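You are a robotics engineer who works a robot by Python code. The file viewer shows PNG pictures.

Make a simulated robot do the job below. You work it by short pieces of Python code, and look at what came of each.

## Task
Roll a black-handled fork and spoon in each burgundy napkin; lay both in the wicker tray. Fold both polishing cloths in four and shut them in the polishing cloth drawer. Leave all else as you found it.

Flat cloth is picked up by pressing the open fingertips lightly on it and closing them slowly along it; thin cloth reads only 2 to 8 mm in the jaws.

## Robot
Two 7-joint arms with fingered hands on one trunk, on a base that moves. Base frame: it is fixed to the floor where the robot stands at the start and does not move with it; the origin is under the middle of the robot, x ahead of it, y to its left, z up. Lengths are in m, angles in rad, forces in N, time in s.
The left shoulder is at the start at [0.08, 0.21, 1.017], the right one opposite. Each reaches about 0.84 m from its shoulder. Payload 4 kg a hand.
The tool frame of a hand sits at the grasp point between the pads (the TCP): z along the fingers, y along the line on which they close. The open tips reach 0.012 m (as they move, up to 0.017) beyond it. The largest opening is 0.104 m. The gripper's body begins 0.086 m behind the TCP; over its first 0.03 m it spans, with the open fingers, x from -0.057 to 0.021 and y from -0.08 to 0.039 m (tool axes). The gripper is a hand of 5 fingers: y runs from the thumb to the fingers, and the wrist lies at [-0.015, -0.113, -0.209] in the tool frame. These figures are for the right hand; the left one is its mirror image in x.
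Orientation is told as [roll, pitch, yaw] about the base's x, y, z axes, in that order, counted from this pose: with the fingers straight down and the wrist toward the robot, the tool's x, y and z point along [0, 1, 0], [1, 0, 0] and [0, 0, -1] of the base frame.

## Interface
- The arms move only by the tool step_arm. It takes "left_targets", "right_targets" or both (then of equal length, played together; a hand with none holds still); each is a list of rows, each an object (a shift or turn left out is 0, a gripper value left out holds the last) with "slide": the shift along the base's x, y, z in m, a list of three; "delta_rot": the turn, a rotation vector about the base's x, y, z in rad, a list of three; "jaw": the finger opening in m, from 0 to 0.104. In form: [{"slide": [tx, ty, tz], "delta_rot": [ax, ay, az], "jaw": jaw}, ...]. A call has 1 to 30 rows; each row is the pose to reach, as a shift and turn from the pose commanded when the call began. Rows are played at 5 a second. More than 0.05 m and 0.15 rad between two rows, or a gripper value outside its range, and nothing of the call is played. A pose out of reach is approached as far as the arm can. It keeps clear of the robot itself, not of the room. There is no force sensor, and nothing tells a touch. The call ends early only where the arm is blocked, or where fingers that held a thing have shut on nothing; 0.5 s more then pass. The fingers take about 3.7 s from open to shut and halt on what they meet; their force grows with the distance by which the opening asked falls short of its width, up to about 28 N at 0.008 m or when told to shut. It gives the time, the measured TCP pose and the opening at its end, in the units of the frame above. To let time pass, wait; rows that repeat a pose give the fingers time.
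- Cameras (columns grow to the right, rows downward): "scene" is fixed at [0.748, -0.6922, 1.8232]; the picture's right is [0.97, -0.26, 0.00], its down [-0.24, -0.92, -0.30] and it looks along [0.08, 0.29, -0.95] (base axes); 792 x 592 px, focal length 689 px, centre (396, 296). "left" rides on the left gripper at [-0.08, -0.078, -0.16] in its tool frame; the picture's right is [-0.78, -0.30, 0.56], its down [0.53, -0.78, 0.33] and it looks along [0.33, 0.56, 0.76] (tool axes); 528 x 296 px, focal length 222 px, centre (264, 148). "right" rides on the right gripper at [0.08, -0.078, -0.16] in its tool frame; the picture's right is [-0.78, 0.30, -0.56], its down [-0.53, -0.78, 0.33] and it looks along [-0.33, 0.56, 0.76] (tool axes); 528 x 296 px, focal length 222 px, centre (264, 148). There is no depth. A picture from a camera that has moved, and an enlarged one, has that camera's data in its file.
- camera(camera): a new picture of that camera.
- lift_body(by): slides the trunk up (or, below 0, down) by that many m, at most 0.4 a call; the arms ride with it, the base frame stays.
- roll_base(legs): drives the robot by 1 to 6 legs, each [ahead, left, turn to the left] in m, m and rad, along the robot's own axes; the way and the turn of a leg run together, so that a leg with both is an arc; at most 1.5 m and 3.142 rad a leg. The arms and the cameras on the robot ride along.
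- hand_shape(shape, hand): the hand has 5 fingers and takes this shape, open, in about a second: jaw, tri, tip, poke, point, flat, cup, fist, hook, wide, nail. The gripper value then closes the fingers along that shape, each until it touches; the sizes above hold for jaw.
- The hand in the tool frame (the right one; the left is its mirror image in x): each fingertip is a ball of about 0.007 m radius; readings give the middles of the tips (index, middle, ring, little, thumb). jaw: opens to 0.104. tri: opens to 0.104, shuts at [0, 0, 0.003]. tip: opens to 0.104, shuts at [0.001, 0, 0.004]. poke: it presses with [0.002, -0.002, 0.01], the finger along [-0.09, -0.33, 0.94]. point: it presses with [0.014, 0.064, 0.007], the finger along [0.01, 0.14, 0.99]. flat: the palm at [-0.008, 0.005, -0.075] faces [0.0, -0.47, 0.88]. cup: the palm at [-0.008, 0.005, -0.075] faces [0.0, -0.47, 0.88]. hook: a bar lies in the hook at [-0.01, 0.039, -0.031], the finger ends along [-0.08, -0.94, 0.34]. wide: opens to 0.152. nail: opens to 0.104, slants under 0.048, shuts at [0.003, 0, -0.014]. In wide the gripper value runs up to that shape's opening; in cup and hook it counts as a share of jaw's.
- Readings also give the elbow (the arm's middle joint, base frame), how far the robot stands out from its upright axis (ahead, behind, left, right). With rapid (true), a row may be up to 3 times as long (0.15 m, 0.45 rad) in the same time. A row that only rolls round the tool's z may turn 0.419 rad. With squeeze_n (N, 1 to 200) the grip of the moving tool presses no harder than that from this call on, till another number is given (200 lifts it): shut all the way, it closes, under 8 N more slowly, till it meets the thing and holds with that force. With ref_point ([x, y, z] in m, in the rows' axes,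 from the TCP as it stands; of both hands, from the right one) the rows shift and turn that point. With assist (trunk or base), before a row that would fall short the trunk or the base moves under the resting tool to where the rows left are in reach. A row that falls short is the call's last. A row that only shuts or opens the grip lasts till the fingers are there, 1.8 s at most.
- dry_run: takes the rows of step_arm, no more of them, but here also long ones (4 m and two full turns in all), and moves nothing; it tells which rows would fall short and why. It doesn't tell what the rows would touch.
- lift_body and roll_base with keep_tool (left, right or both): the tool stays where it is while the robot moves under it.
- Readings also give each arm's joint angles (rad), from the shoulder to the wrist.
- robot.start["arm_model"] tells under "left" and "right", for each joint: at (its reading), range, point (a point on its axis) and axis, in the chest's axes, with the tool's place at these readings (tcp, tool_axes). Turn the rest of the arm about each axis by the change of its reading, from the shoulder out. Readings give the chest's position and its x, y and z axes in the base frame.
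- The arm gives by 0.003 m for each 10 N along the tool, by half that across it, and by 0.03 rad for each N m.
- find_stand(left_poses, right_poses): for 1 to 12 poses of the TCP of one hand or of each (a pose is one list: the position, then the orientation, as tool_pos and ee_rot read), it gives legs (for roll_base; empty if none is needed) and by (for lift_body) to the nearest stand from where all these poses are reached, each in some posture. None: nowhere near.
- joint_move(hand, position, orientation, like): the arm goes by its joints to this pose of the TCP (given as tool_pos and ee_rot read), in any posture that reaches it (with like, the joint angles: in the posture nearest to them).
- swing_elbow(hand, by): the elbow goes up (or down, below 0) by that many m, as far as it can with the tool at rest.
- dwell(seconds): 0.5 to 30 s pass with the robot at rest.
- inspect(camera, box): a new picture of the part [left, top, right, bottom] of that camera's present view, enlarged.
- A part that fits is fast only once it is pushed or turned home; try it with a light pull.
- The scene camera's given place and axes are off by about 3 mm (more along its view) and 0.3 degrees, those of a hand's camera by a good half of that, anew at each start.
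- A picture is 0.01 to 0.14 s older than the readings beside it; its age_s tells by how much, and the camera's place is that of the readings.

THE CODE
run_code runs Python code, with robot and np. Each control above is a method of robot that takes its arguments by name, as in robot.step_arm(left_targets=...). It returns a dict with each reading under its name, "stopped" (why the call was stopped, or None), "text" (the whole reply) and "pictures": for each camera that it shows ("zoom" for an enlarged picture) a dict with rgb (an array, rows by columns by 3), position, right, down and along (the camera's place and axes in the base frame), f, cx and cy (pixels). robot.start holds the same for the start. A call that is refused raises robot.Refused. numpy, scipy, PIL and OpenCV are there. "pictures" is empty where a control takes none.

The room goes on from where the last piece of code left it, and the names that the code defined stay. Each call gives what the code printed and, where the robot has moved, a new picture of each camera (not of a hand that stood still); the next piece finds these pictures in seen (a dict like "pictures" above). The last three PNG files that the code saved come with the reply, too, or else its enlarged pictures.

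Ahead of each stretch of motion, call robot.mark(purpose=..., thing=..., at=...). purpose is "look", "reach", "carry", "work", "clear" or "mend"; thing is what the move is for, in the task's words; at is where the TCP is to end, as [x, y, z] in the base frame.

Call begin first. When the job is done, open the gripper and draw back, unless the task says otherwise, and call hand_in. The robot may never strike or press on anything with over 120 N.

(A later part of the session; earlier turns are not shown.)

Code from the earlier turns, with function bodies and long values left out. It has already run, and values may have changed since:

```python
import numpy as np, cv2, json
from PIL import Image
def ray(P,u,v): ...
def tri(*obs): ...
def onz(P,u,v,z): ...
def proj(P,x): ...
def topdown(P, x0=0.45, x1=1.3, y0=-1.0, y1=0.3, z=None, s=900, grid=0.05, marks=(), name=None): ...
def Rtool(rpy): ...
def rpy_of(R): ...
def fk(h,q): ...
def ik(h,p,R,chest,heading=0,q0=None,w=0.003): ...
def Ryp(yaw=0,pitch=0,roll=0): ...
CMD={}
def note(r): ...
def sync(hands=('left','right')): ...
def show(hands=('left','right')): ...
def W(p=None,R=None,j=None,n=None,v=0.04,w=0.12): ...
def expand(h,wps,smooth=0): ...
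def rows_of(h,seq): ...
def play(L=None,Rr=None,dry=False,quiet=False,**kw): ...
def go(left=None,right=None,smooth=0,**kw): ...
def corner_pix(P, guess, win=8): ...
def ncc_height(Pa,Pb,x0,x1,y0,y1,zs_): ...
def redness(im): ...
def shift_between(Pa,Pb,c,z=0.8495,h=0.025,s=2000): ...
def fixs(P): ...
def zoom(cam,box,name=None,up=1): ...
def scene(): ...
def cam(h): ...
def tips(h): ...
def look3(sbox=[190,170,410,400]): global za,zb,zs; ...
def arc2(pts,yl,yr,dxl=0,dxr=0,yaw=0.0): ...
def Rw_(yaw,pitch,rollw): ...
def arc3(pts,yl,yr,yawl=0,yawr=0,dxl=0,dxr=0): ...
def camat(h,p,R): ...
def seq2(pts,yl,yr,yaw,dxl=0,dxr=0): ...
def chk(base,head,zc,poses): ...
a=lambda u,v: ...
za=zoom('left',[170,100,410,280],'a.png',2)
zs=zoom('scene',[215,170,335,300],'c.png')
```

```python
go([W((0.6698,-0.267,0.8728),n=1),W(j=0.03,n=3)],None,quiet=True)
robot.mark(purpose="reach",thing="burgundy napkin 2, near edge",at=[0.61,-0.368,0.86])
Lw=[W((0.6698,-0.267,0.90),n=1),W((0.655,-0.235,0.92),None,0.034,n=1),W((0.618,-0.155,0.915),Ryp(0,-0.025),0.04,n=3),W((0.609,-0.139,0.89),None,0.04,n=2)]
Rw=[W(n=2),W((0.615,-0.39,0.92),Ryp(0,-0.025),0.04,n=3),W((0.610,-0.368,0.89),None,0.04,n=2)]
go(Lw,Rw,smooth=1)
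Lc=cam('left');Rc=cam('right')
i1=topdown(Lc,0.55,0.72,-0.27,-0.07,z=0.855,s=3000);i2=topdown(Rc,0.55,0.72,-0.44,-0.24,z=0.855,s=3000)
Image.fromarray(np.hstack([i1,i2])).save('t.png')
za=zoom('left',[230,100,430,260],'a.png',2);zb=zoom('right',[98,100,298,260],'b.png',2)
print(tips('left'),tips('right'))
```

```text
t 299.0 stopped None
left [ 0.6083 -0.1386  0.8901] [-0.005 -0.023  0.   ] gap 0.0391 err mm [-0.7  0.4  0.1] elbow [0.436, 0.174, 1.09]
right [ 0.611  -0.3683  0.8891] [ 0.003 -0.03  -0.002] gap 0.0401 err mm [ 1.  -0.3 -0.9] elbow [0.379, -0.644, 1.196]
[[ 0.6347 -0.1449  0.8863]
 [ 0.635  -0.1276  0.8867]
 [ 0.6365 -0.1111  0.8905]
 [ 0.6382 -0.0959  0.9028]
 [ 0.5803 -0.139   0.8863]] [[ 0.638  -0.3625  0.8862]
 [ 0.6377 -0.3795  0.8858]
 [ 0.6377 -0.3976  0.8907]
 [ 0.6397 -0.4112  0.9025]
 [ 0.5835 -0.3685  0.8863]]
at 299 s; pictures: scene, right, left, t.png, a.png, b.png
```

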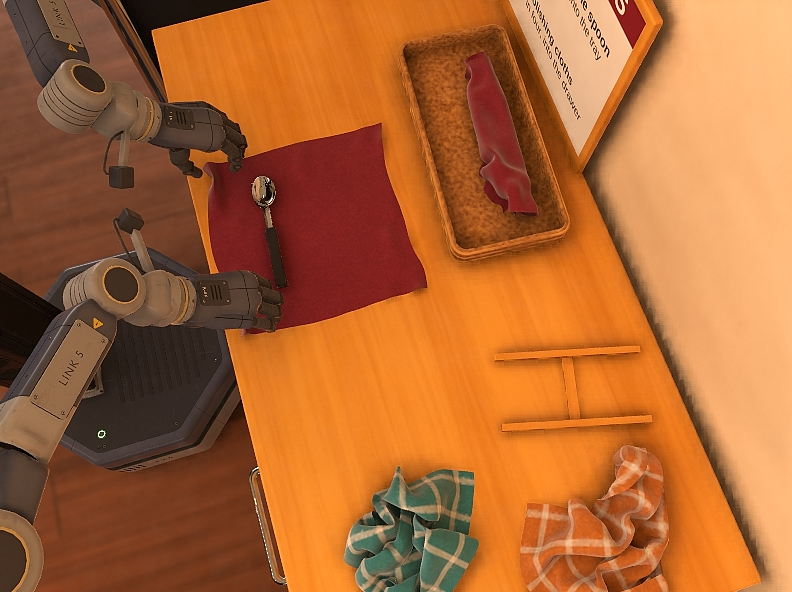

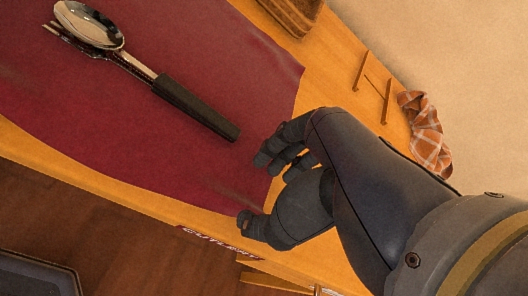

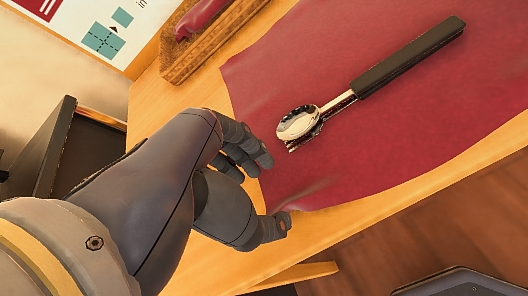

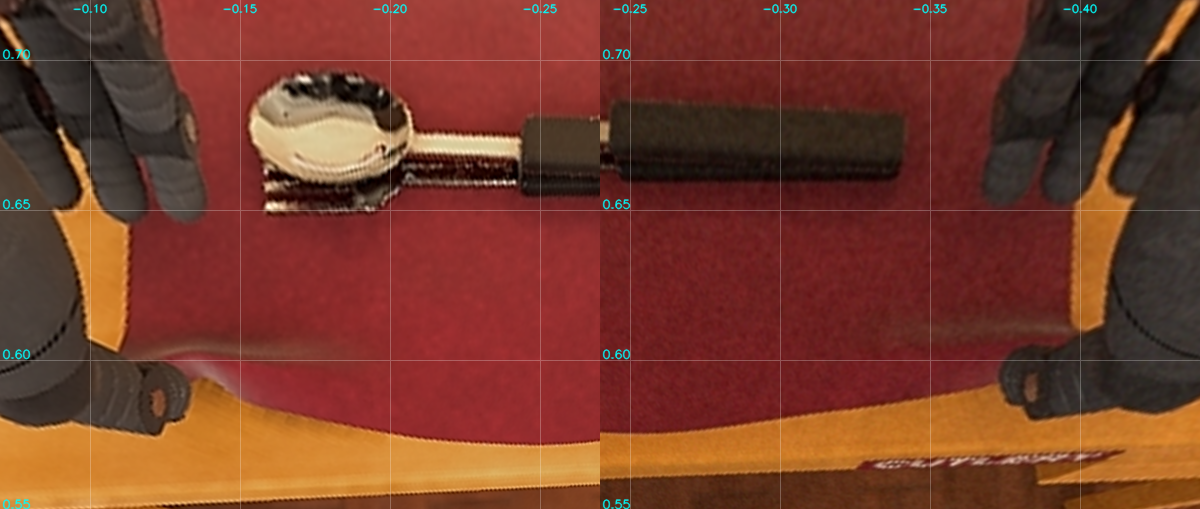

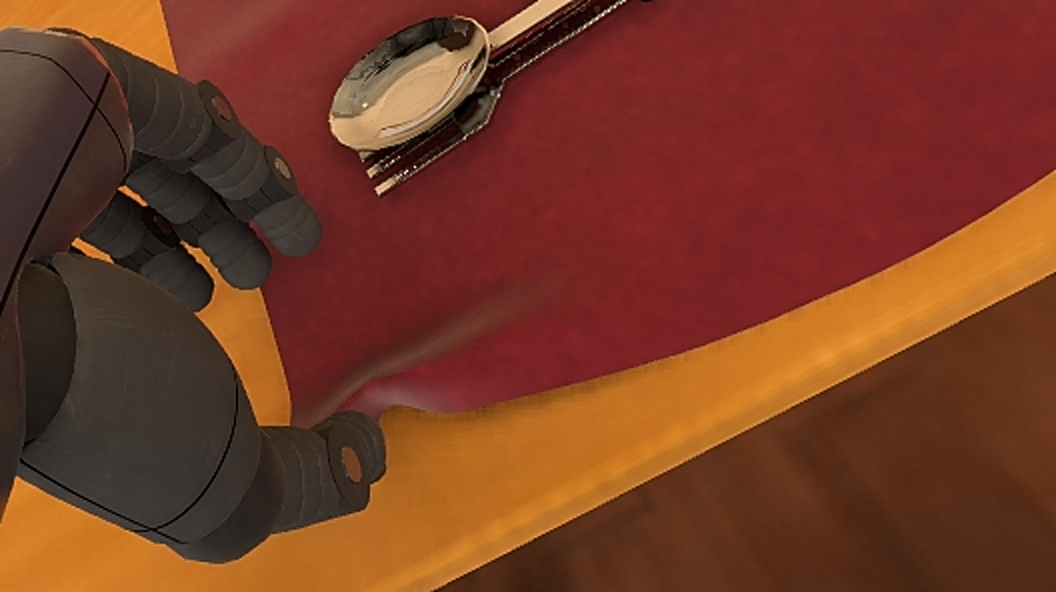

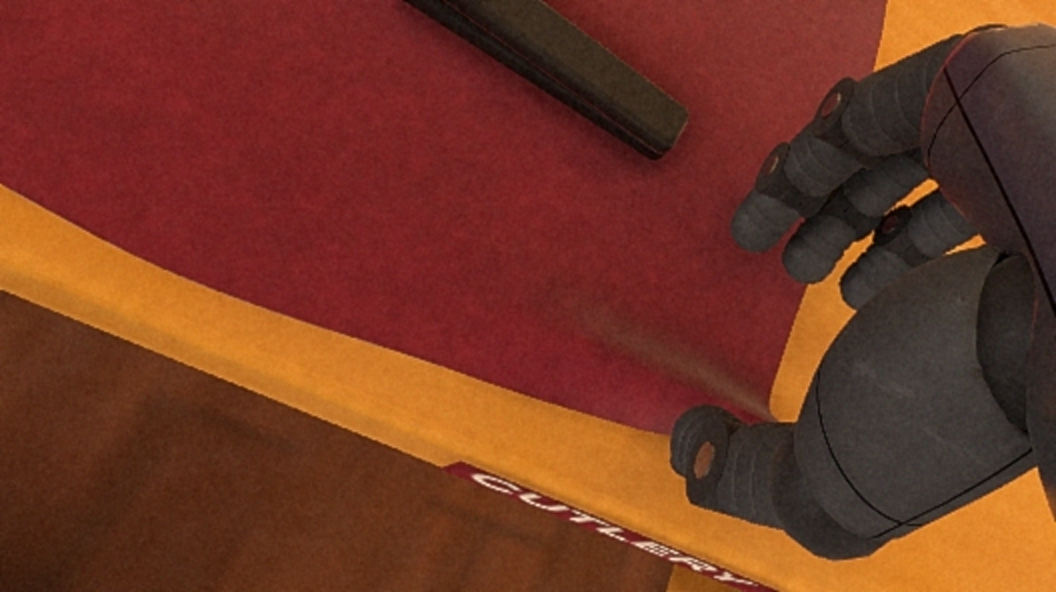

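```python
Lw=[W((0.6095,-0.137,0.868),n=1),W((0.6095,-0.137,0.860),n=2),W((0.6095,-0.137,0.860),j=0.0,n=10),W(n=2)]
Rw=[W((0.609,-0.368,0.868),n=1),W((0.609,-0.368,0.860),n=2),W((0.611,-0.368,0.860),j=0.0,n=10),W(n=2)]
go(Lw,Rw,squeeze_n=12)
za=zoom('left',[230,60,470,260],'a.png',2);zb=zoom('right',[58,60,298,260],'b.png',2)
```

```text
t 304.7 stopped None
left [ 0.6095 -0.1357  0.8615] [-0.003 -0.023  0.   ] gap 0.0067 err mm [0.  1.3 1.5] elbow [0.429, 0.174, 1.086]
right [ 0.6124 -0.3672  0.8618] [ 0.009 -0.028  0.002] gap 0.0092 err mm [1.4 0.8 1.8] elbow [0.376, -0.638, 1.18]
at 305 s; pictures: scene, right, left, a.png, b.png
```

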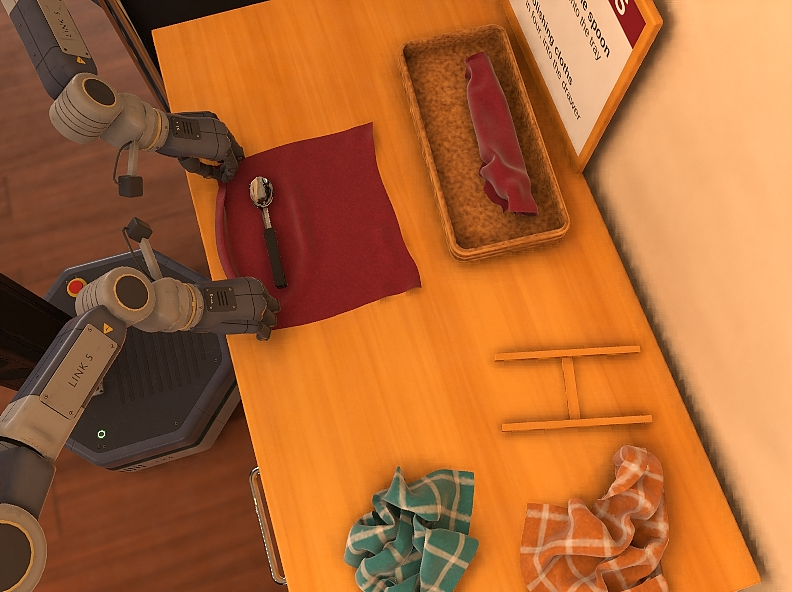

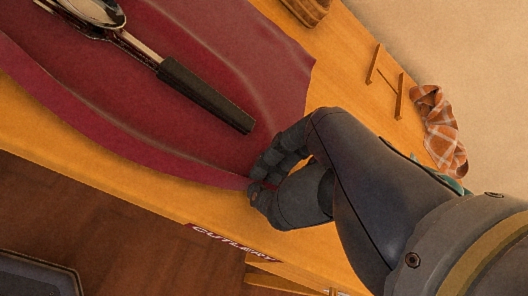

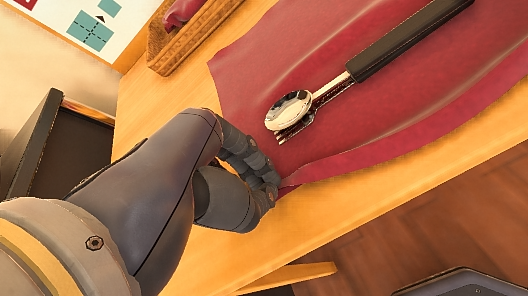

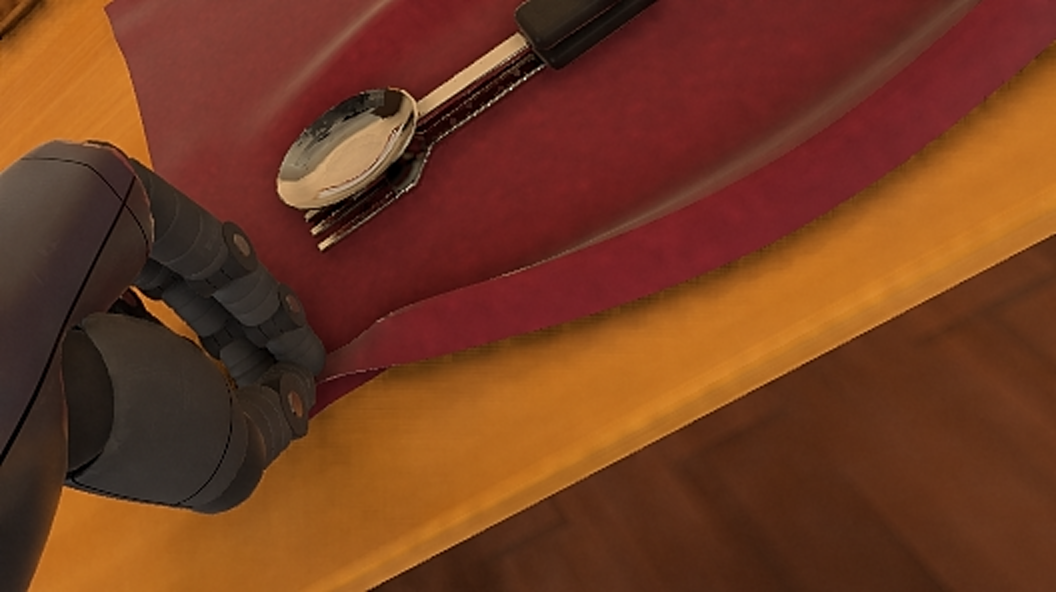

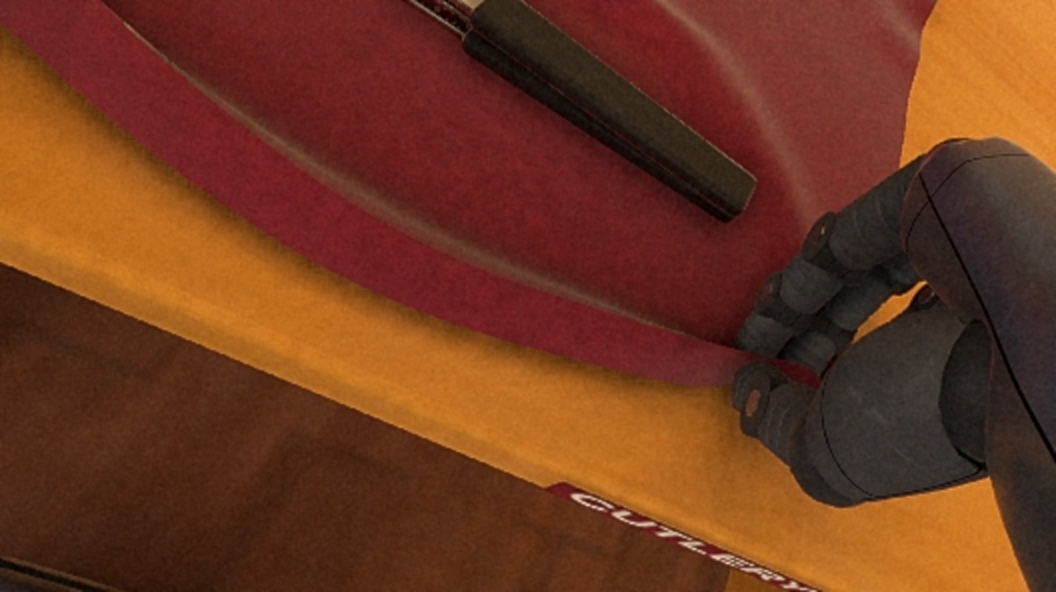

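```python
robot.mark(purpose="work",thing="roll fork and spoon in napkin 2: near flap over",at=[0.703,-0.371,0.873])
P=[(0.612,0.874,0.0),(0.62,0.888,0.06),(0.634,0.899,0.14),(0.652,0.904,0.23),(0.671,0.903,0.32),(0.688,0.896,0.41),(0.699,0.885,0.49),(0.704,0.874,0.55)]
Lw=[W((x,-0.137+min(i,2)*0.0015,z),Ryp(0,p),n=1) for i,(x,z,p) in enumerate(P)]
Rw=[W((x+0.001,-0.368-min(i,2)*0.0015,z),Ryp(0,p),n=1) for i,(x,z,p) in enumerate(P)]
go(Lw,Rw,dry=True)
go(Lw,Rw)
look3([190,120,440,340])
```

```text
every row is in reach
left fingertips at the last pose, as now bent (base frame): [[0.708, -0.139, 0.868], [0.71, -0.123, 0.867], [0.709, -0.105, 0.871], [0.717, -0.09, 0.88], [0.703, -0.132, 0.875]]
right fingertips at the last pose, as now bent (base frame): [[0.713, -0.366, 0.865], [0.713, -0.381, 0.865], [0.712, -0.399, 0.869], [0.721, -0.415, 0.878], [0.704, -0.37, 0.875]]
STOPPED time: 306.1
left_tool_pos: [0.6732, -0.133, 0.9019]
left_ee_rot: [0.0, 0.335, 0.0]
left_finger_gap: 0.0
left_shape: jaw
left_fingertips: [[-0.006, 0.0052, 0.0032], [0.0107, 0.0051, 0.0038], [0.0276, 0.0025, -0.0005], [0.0417, 0.0053, -0.0123], [0.0006, -0.0042, 0.0017]]
left_joint angles: [0.374, 0.867, -1.485, 1.487, 0.59, -1.426, 1.061]
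left_elbow: [0.492, 0.149, 1.122]
right_tool_pos: [0.6767, -0.372, 0.9007]
right_ee_rot: [0.0, 0.332, 0.004]
right_finger_gap: 0.0085
right_shape: jaw
right_fingertips: [[0.0054, 0.0115, 0.0032], [-0.0106, 0.0089, 0.0029], [-0.0277, 0.0071, 0.0006], [-0.0428, 0.0093, -0.0118], [0.0013, -0.0027, -0.0005]]
right_joint angles: [0.909, 1.34, -2.046, 1.669, 0.96, -0.962, 1.068]
right_elbow: [0.481, -0.616, 1.258]
left joints allow a turn about the tool's z of: [2.269, -1.92]
right joints allow a turn about the tool's z of: [2.618, -2.618]
trunk travel left (down, up): [-0.693, 0.147]
robot x, y, heading: [0.2238, -0.1726, 0.039]
stands out: [0.52, 0.27, 0.38, 0.52]
chest position: [0.2243, -0.1728, 1.3174]
chest axes: [[0.9994, 0.0351, -0.0044], [-0.0351, 0.9994, 0.0007], [0.0044, -0.0005, 1.0]]
stopped in row 6 (left hand): the held thing left the tool; the commanded pose is now the measured one
at 307 s; pictures: scene, right, left, a.png, b.png, c.png
```

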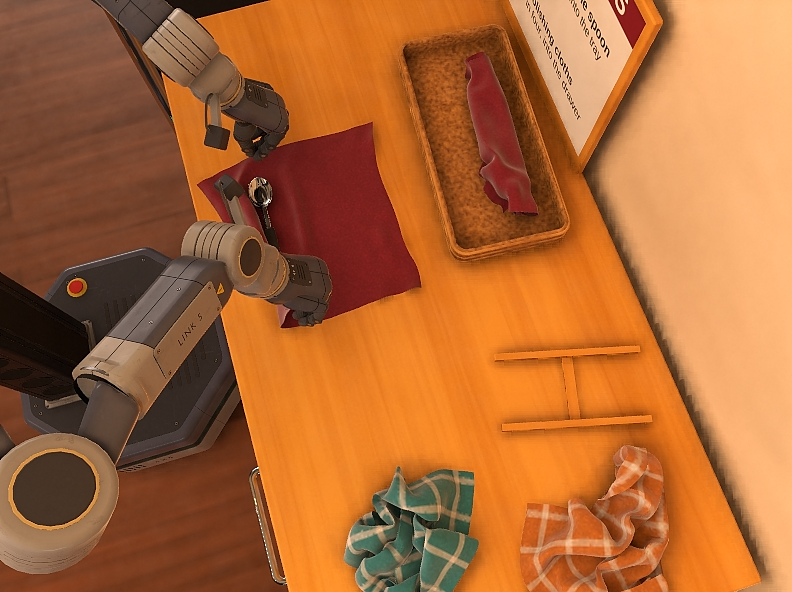

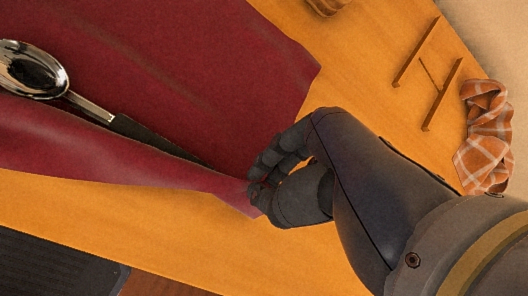

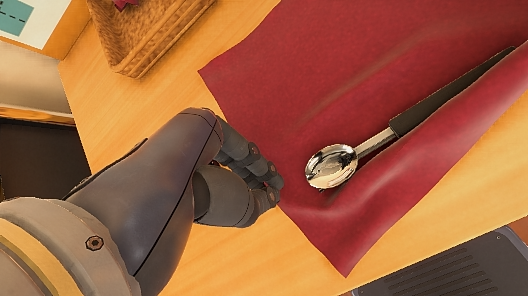

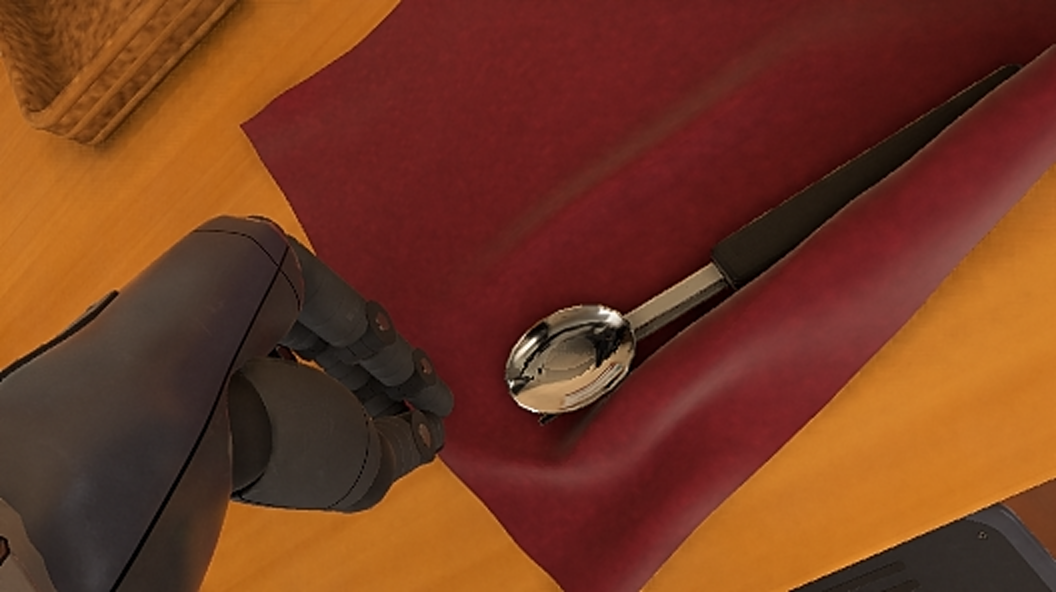

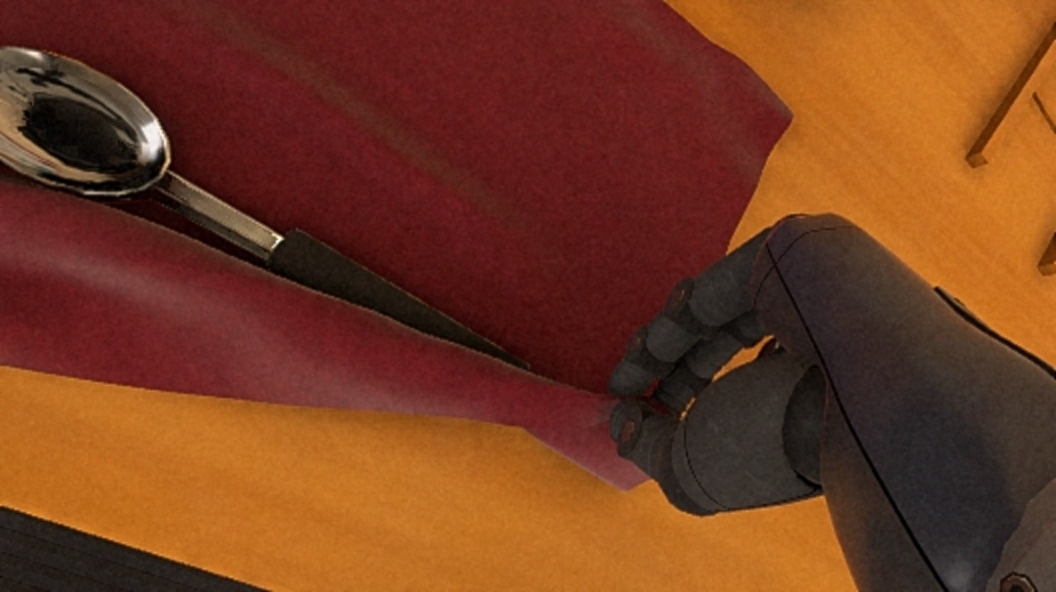

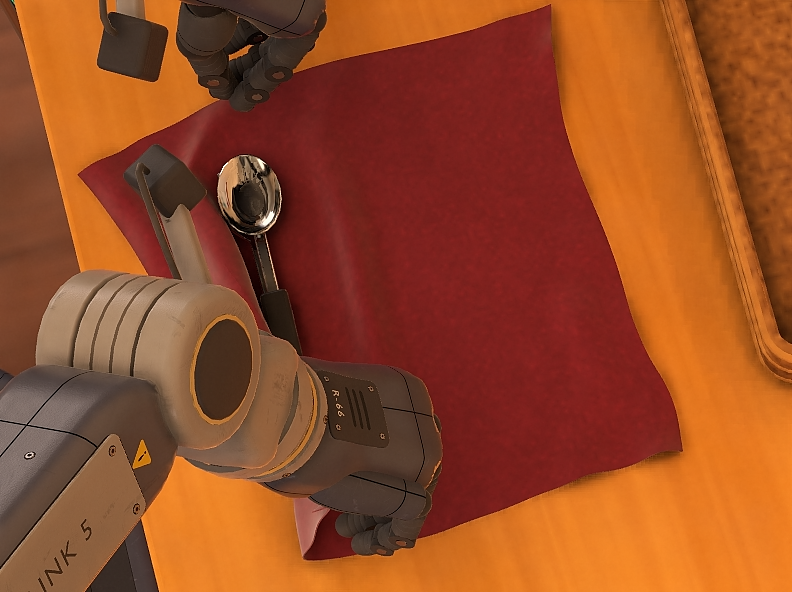

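```python
Lc=cam('left');Rc=cam('right')
i1=topdown(Lc,0.53,0.75,-0.32,-0.07,z=0.853,s=2400);i2=topdown(zs,0.53,0.75,-0.32,-0.07,z=0.853,s=2400)
Image.fromarray(np.hstack([i1,i2])).save('t.png')
za=zoom('left',[250,150,450,296],'a.png',2)
print(onz(Lc,347,277,0.853),onz(zs,78,175,0.853),tri((Lc,347,277),(zs,78,175)))
print(tips('right'))
```

```text
[ 0.57162167 -0.13941726  0.853     ] [ 0.57398892 -0.139979    0.853     ] (array([ 0.5738, -0.1413,  0.8567]), [0.001, 0.001])
[[ 0.6865 -0.3666  0.8939]
 [ 0.6842 -0.3826  0.8951]
 [ 0.6833 -0.3997  0.8978]
 [ 0.6895 -0.4147  0.9088]
 [ 0.6743 -0.3707  0.9021]]
at 307 s; pictures: t.png, a.png
```

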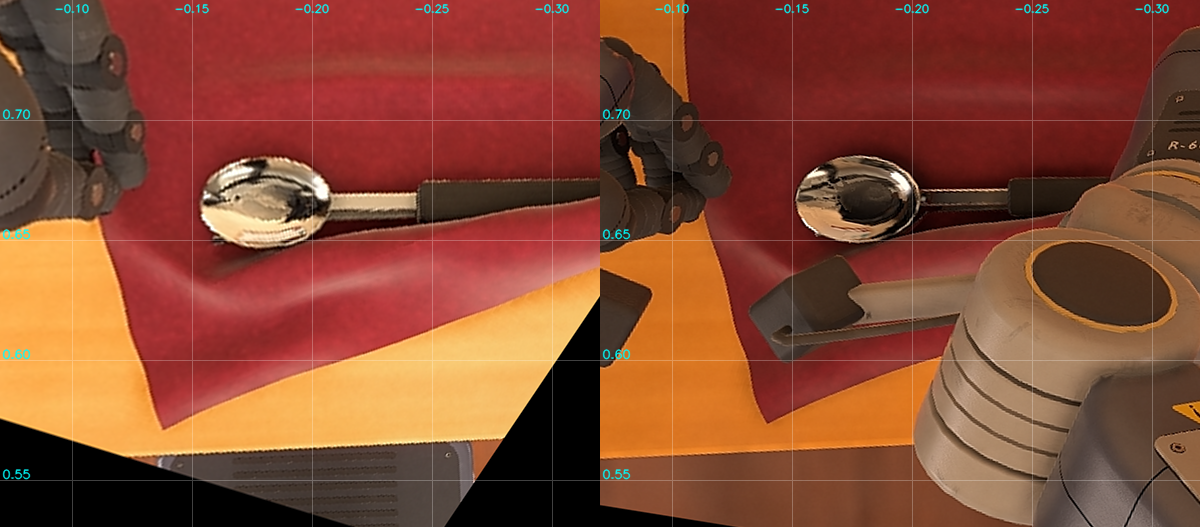

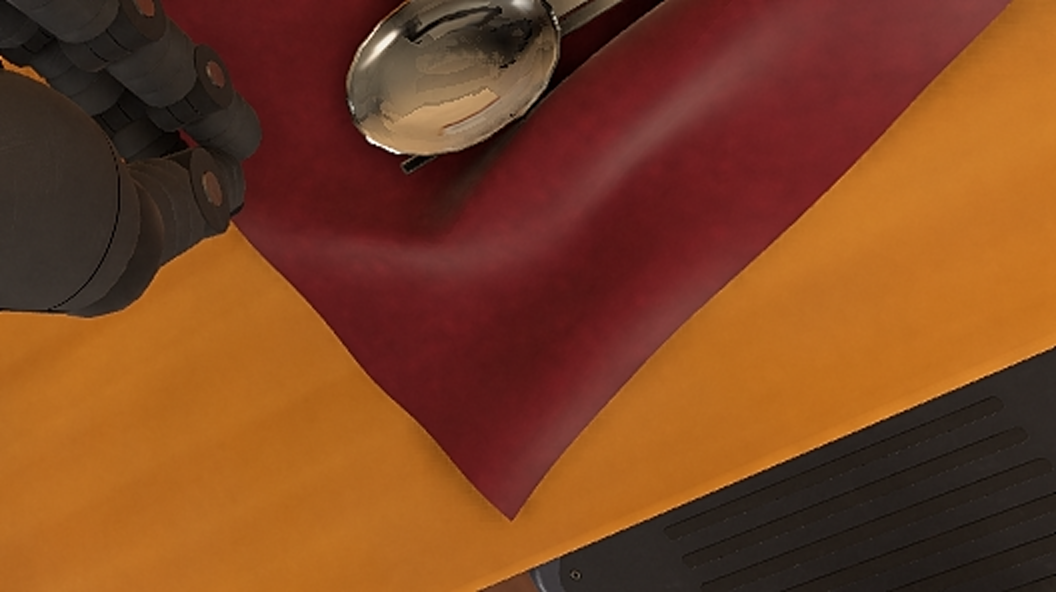

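```python
robot.mark(purpose="mend",thing="burgundy napkin 2, left near corner",at=[0.6,-0.157,0.86])
CMD['left']['j']=0.0;CMD['right']['j']=0.0
Lw=[W((0.625,-0.145,0.90),Ryp(0.18,0.1),0.03,n=3),W((0.5965,-0.158,0.885),Ryp(0.3,-0.035),0.04,n=3),W((0.5965,-0.158,0.868),n=1),W((0.5965,-0.158,0.8595),n=2),W((0.603,-0.156,0.8595),j=0.0,n=10),W(n=2)]
go(Lw,None,dry=True)
go(Lw,None,squeeze_n=12)
za=zoom('left',[230,80,450,260],'a.png',2);zs=zoom('scene',[180,130,300,230],'c.png');print(tips('left'))
```

```text
every row is in reach
left fingertips at the last pose, as now bent (base frame): [[0.608, -0.161, 0.855], [0.603, -0.144, 0.856], [0.596, -0.128, 0.86], [0.594, -0.114, 0.872], [0.597, -0.156, 0.858]]
t 313.0 stopped None
left [ 0.602  -0.1562  0.862 ] [-0.002 -0.038  0.297] gap 0.0067 err mm [-1.  -0.2  2.5] elbow [0.446, 0.122, 1.073]
[[ 0.6152 -0.1585  0.8584]
 [ 0.6085 -0.143   0.859 ]
 [ 0.6006 -0.127   0.862 ]
 [ 0.5998 -0.1122  0.8744]
 [ 0.6004 -0.1579  0.8622]]
at 313 s; pictures: scene, left, a.png, c.png
```

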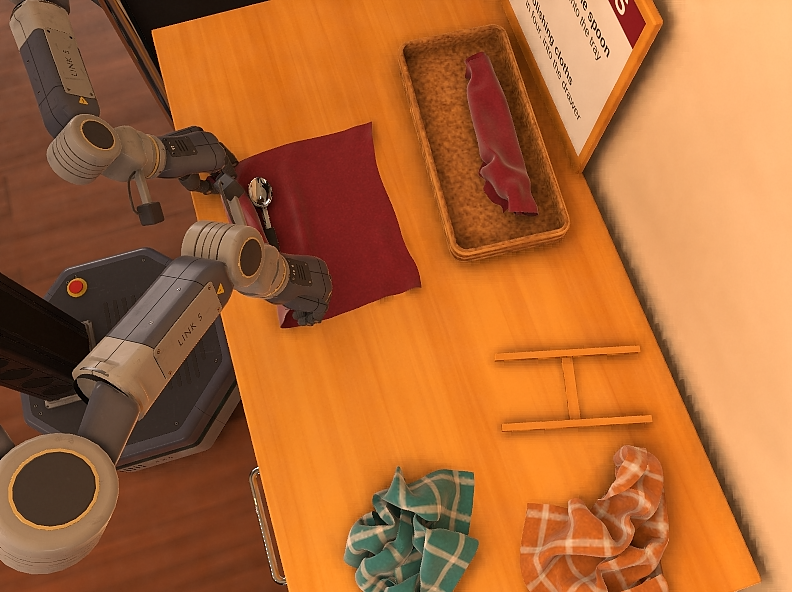

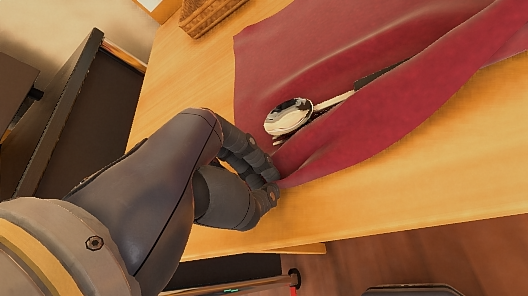

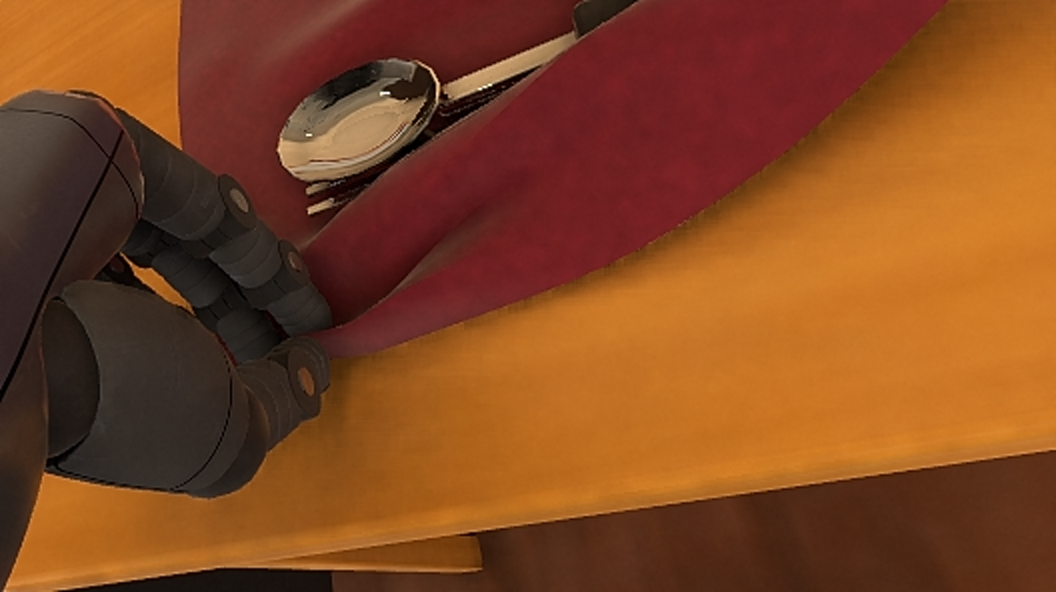

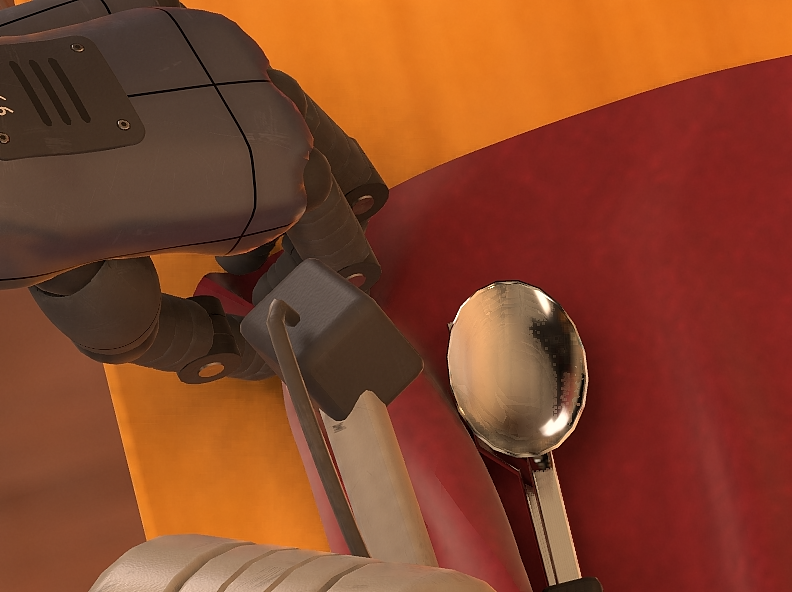

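```python
robot.mark(purpose="work",thing="roll fork and spoon in napkin 2: near flap over",at=[0.705,-0.37,0.874])
Lw=[W((0.606,-0.155,0.875),Ryp(0.27,0.0),n=1),W((0.617,-0.151,0.891),Ryp(0.22,0.08),n=1),W((0.636,-0.147,0.902),Ryp(0.15,0.17),n=1),W((0.657,-0.144,0.905),Ryp(0.08,0.26),n=1),W((0.677,-0.142,0.902),Ryp(0.02,0.35),n=1),W((0.692,-0.141,0.894),Ryp(0,0.44),n=1),W((0.702,-0.141,0.884),Ryp(0,0.52),n=1),W((0.706,-0.141,0.875),Ryp(0,0.58),n=1)]
Rw=[W((0.6767,-0.371,0.9007),Ryp(0,0.335),n=4),W((0.68,-0.37,0.90),Ryp(0,0.36),n=1),W((0.692,-0.37,0.894),Ryp(0,0.44),n=1),W((0.701,-0.37,0.884),Ryp(0,0.52),n=1),W((0.705,-0.37,0.875),Ryp(0,0.58),n=1)]
go(Lw,Rw)
look3([190,120,440,340])
```

```text
t 315.5 stopped None
left [ 0.7045 -0.1416  0.8758] [-0.003  0.576 -0.007] gap 0.0054 err mm [-1.5 -0.6  0.8] elbow [0.525, 0.102, 1.138]
right [ 0.7037 -0.37    0.8759] [ 0.004  0.579 -0.002] gap 0.0049 err mm [-1.3  0.   0.9] elbow [0.521, -0.574, 1.239]
at 315 s; pictures: scene, right, left, a.png, b.png, c.png
```

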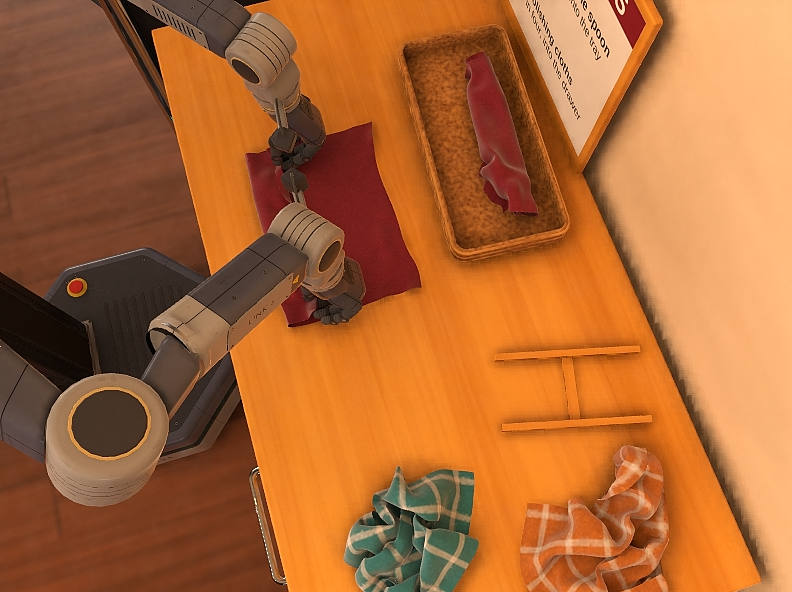

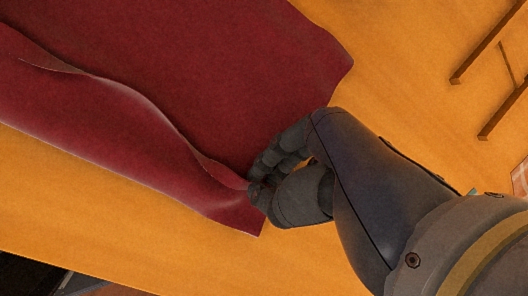

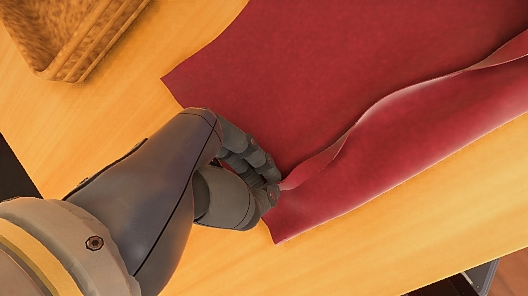

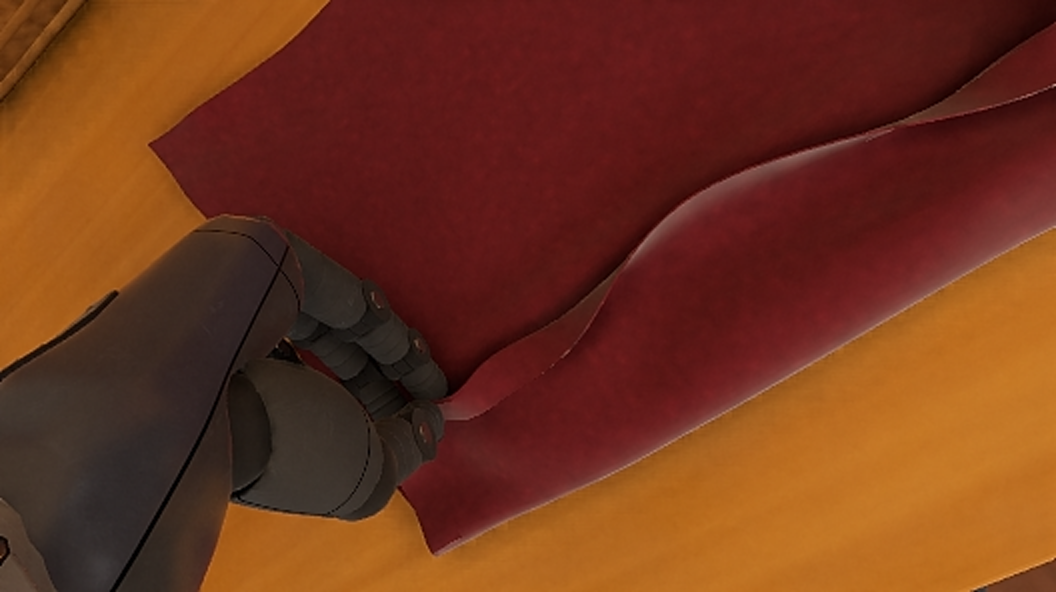

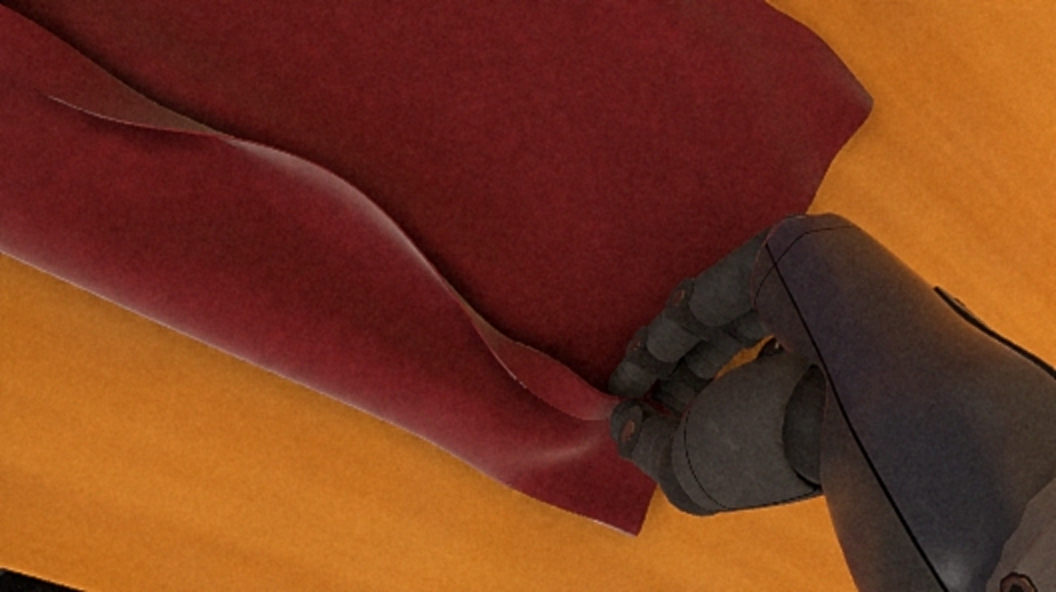

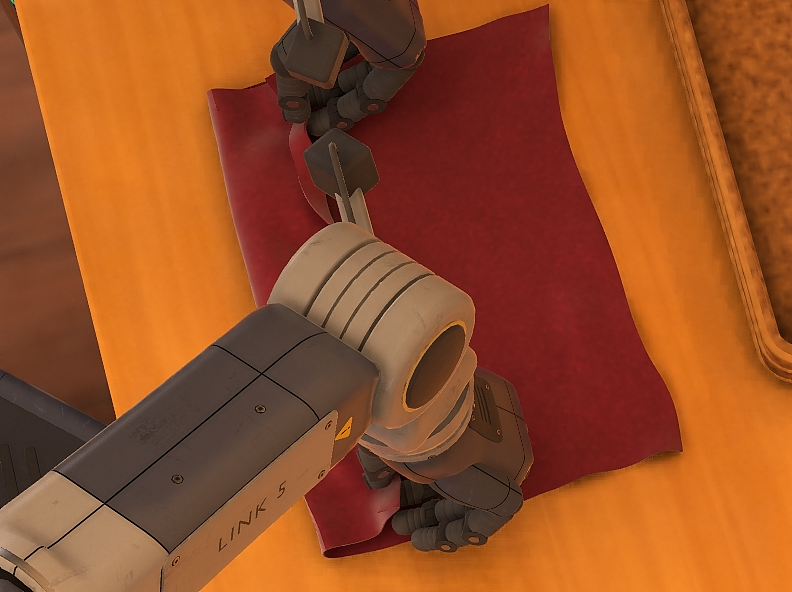

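```python
topdown(zs,0.78,0.92,-0.42,-0.08,z=0.853,s=2400,name='u.png')
robot.mark(purpose="reach",thing="burgundy napkin 2, far edge",at=[0.85,-0.365,0.86])
Lw,Rw=seq2([(0.706,0.877,0.52,0.018,3),(0.72,0.876,0.42,0.02,1),(0.738,0.877,0.32,0.02,1),(0.765,0.895,0.2,0.028,1),(0.80,0.90,0.08,0.036,1)],-0.141,-0.37,0)
Lw+=[W((0.83,-0.136,0.895),Ryp(0,-0.01),0.04,n=1),W((0.838,-0.134,0.885),Ryp(0,-0.02),0.04,n=1)]
Rw+=[W((0.838,-0.365,0.895),Ryp(0,-0.01),0.04,n=1),W((0.848,-0.363,0.885),Ryp(0,-0.02),0.04,n=1)]
go(Lw,Rw)
Lc=cam('left');Rc=cam('right')
i1=topdown(Lc,0.76,0.92,-0.27,-0.07,z=0.853,s=3000);i2=topdown(Rc,0.76,0.92,-0.44,-0.24,z=0.853,s=3000)
Image.fromarray(np.hstack([i1,i2])).save('t.png')
zs=zoom('scene',[190,120,440,340],'c.png')
print(tips('left'),tips('right'))
```

```text
t 317.8 stopped None
left [ 0.8368 -0.1338  0.8859] [ 0.002 -0.023 -0.004] gap 0.0398 err mm [-1.2  0.2  0.9] elbow [0.525, 0.109, 1.142]
right [ 0.8465 -0.3632  0.8856] [-0.002 -0.019 -0.002] gap 0.0396 err mm [-1.5 -0.2  0.6] elbow [0.527, -0.56, 1.226]
[[ 0.8642 -0.1395  0.8828]
 [ 0.8631 -0.1224  0.8824]
 [ 0.8636 -0.1062  0.8861]
 [ 0.8646 -0.091   0.8981]
 [ 0.8086 -0.1336  0.8818]] [[ 0.8737 -0.3571  0.8816]
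 [ 0.8739 -0.3739  0.883 ]
 [ 0.8738 -0.391   0.8859]
 [ 0.876  -0.4046  0.898 ]
 [ 0.8191 -0.3628  0.8824]]
at 318 s; pictures: scene, right, left, u.png, t.png, c.png
```

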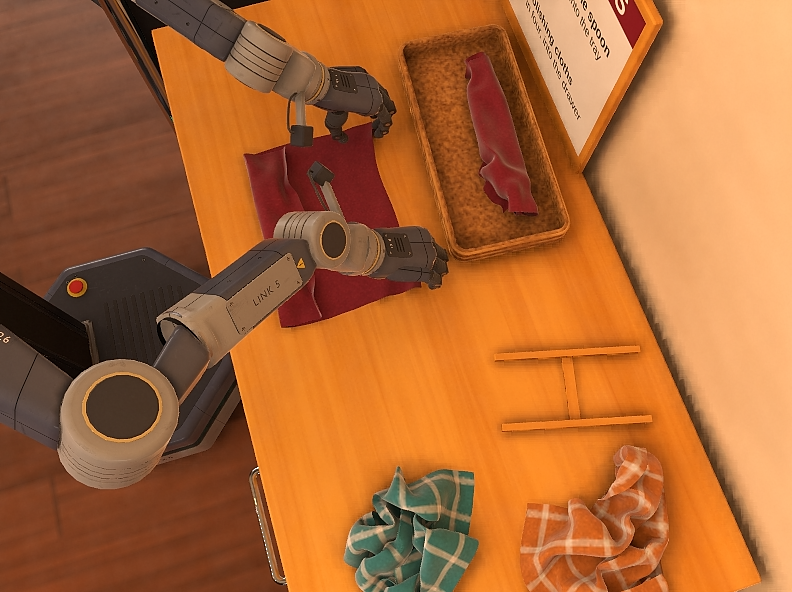

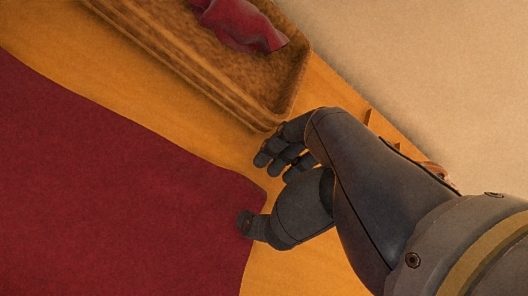

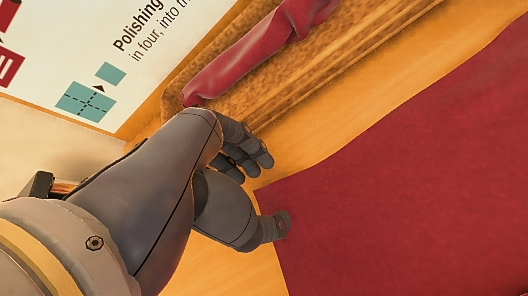

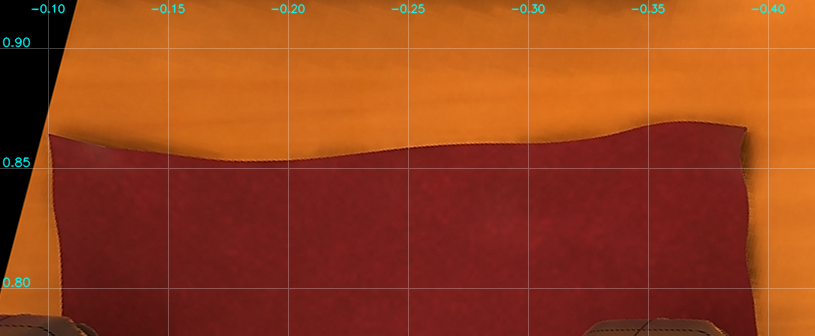

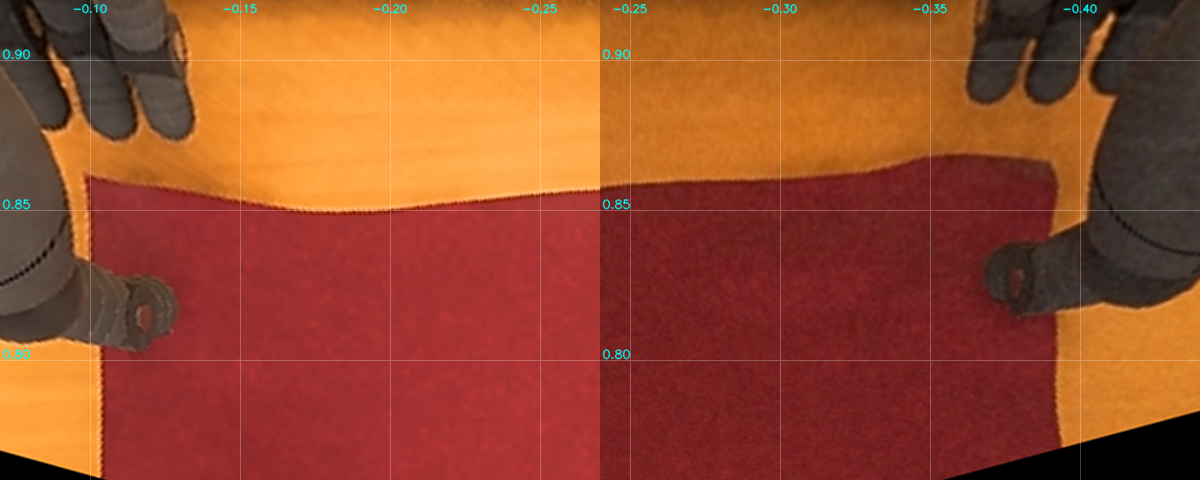

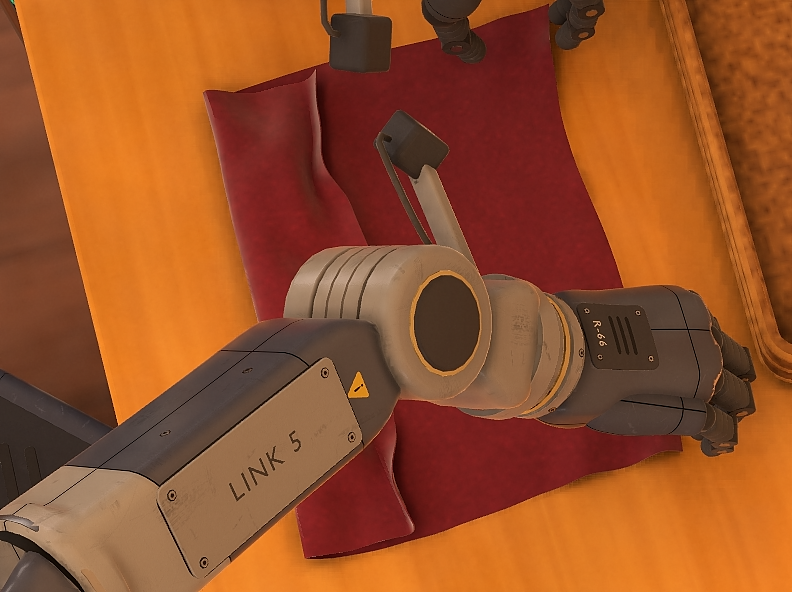

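```python
Lw=[W((0.840,-0.134,0.868),n=1),W((0.840,-0.134,0.8597),n=2),W((0.830,-0.134,0.8597),j=0.0,n=10),W(n=2)]
Rw=[W((0.851,-0.362,0.868),n=1),W((0.851,-0.362,0.8597),n=2),W((0.841,-0.362,0.8597),j=0.0,n=10),W(n=2)]
go(Lw,Rw,squeeze_n=12)
za=zoom('left',[230,80,450,260],'a.png',2);zb=zoom('right',[78,80,298,260],'b.png',2)
zs=zoom('scene',[190,120,440,340],None);topdown(zs,0.6,0.92,-0.42,-0.08,z=0.858,s=2400,name='u.png');
```

```text
t 321.9 stopped None
left [ 0.8295 -0.1335  0.8619] [ 0.002 -0.023 -0.004] gap 0.0085 err mm [-0.5  0.5  2.2] elbow [0.519, 0.107, 1.134]
right [ 0.8406 -0.3617  0.8622] [ 0.    -0.024 -0.002] gap 0.0068 err mm [-0.4  0.3  2.5] elbow [0.522, -0.557, 1.207]
at 322 s; pictures: scene, right, left, a.png, b.png, u.png
```

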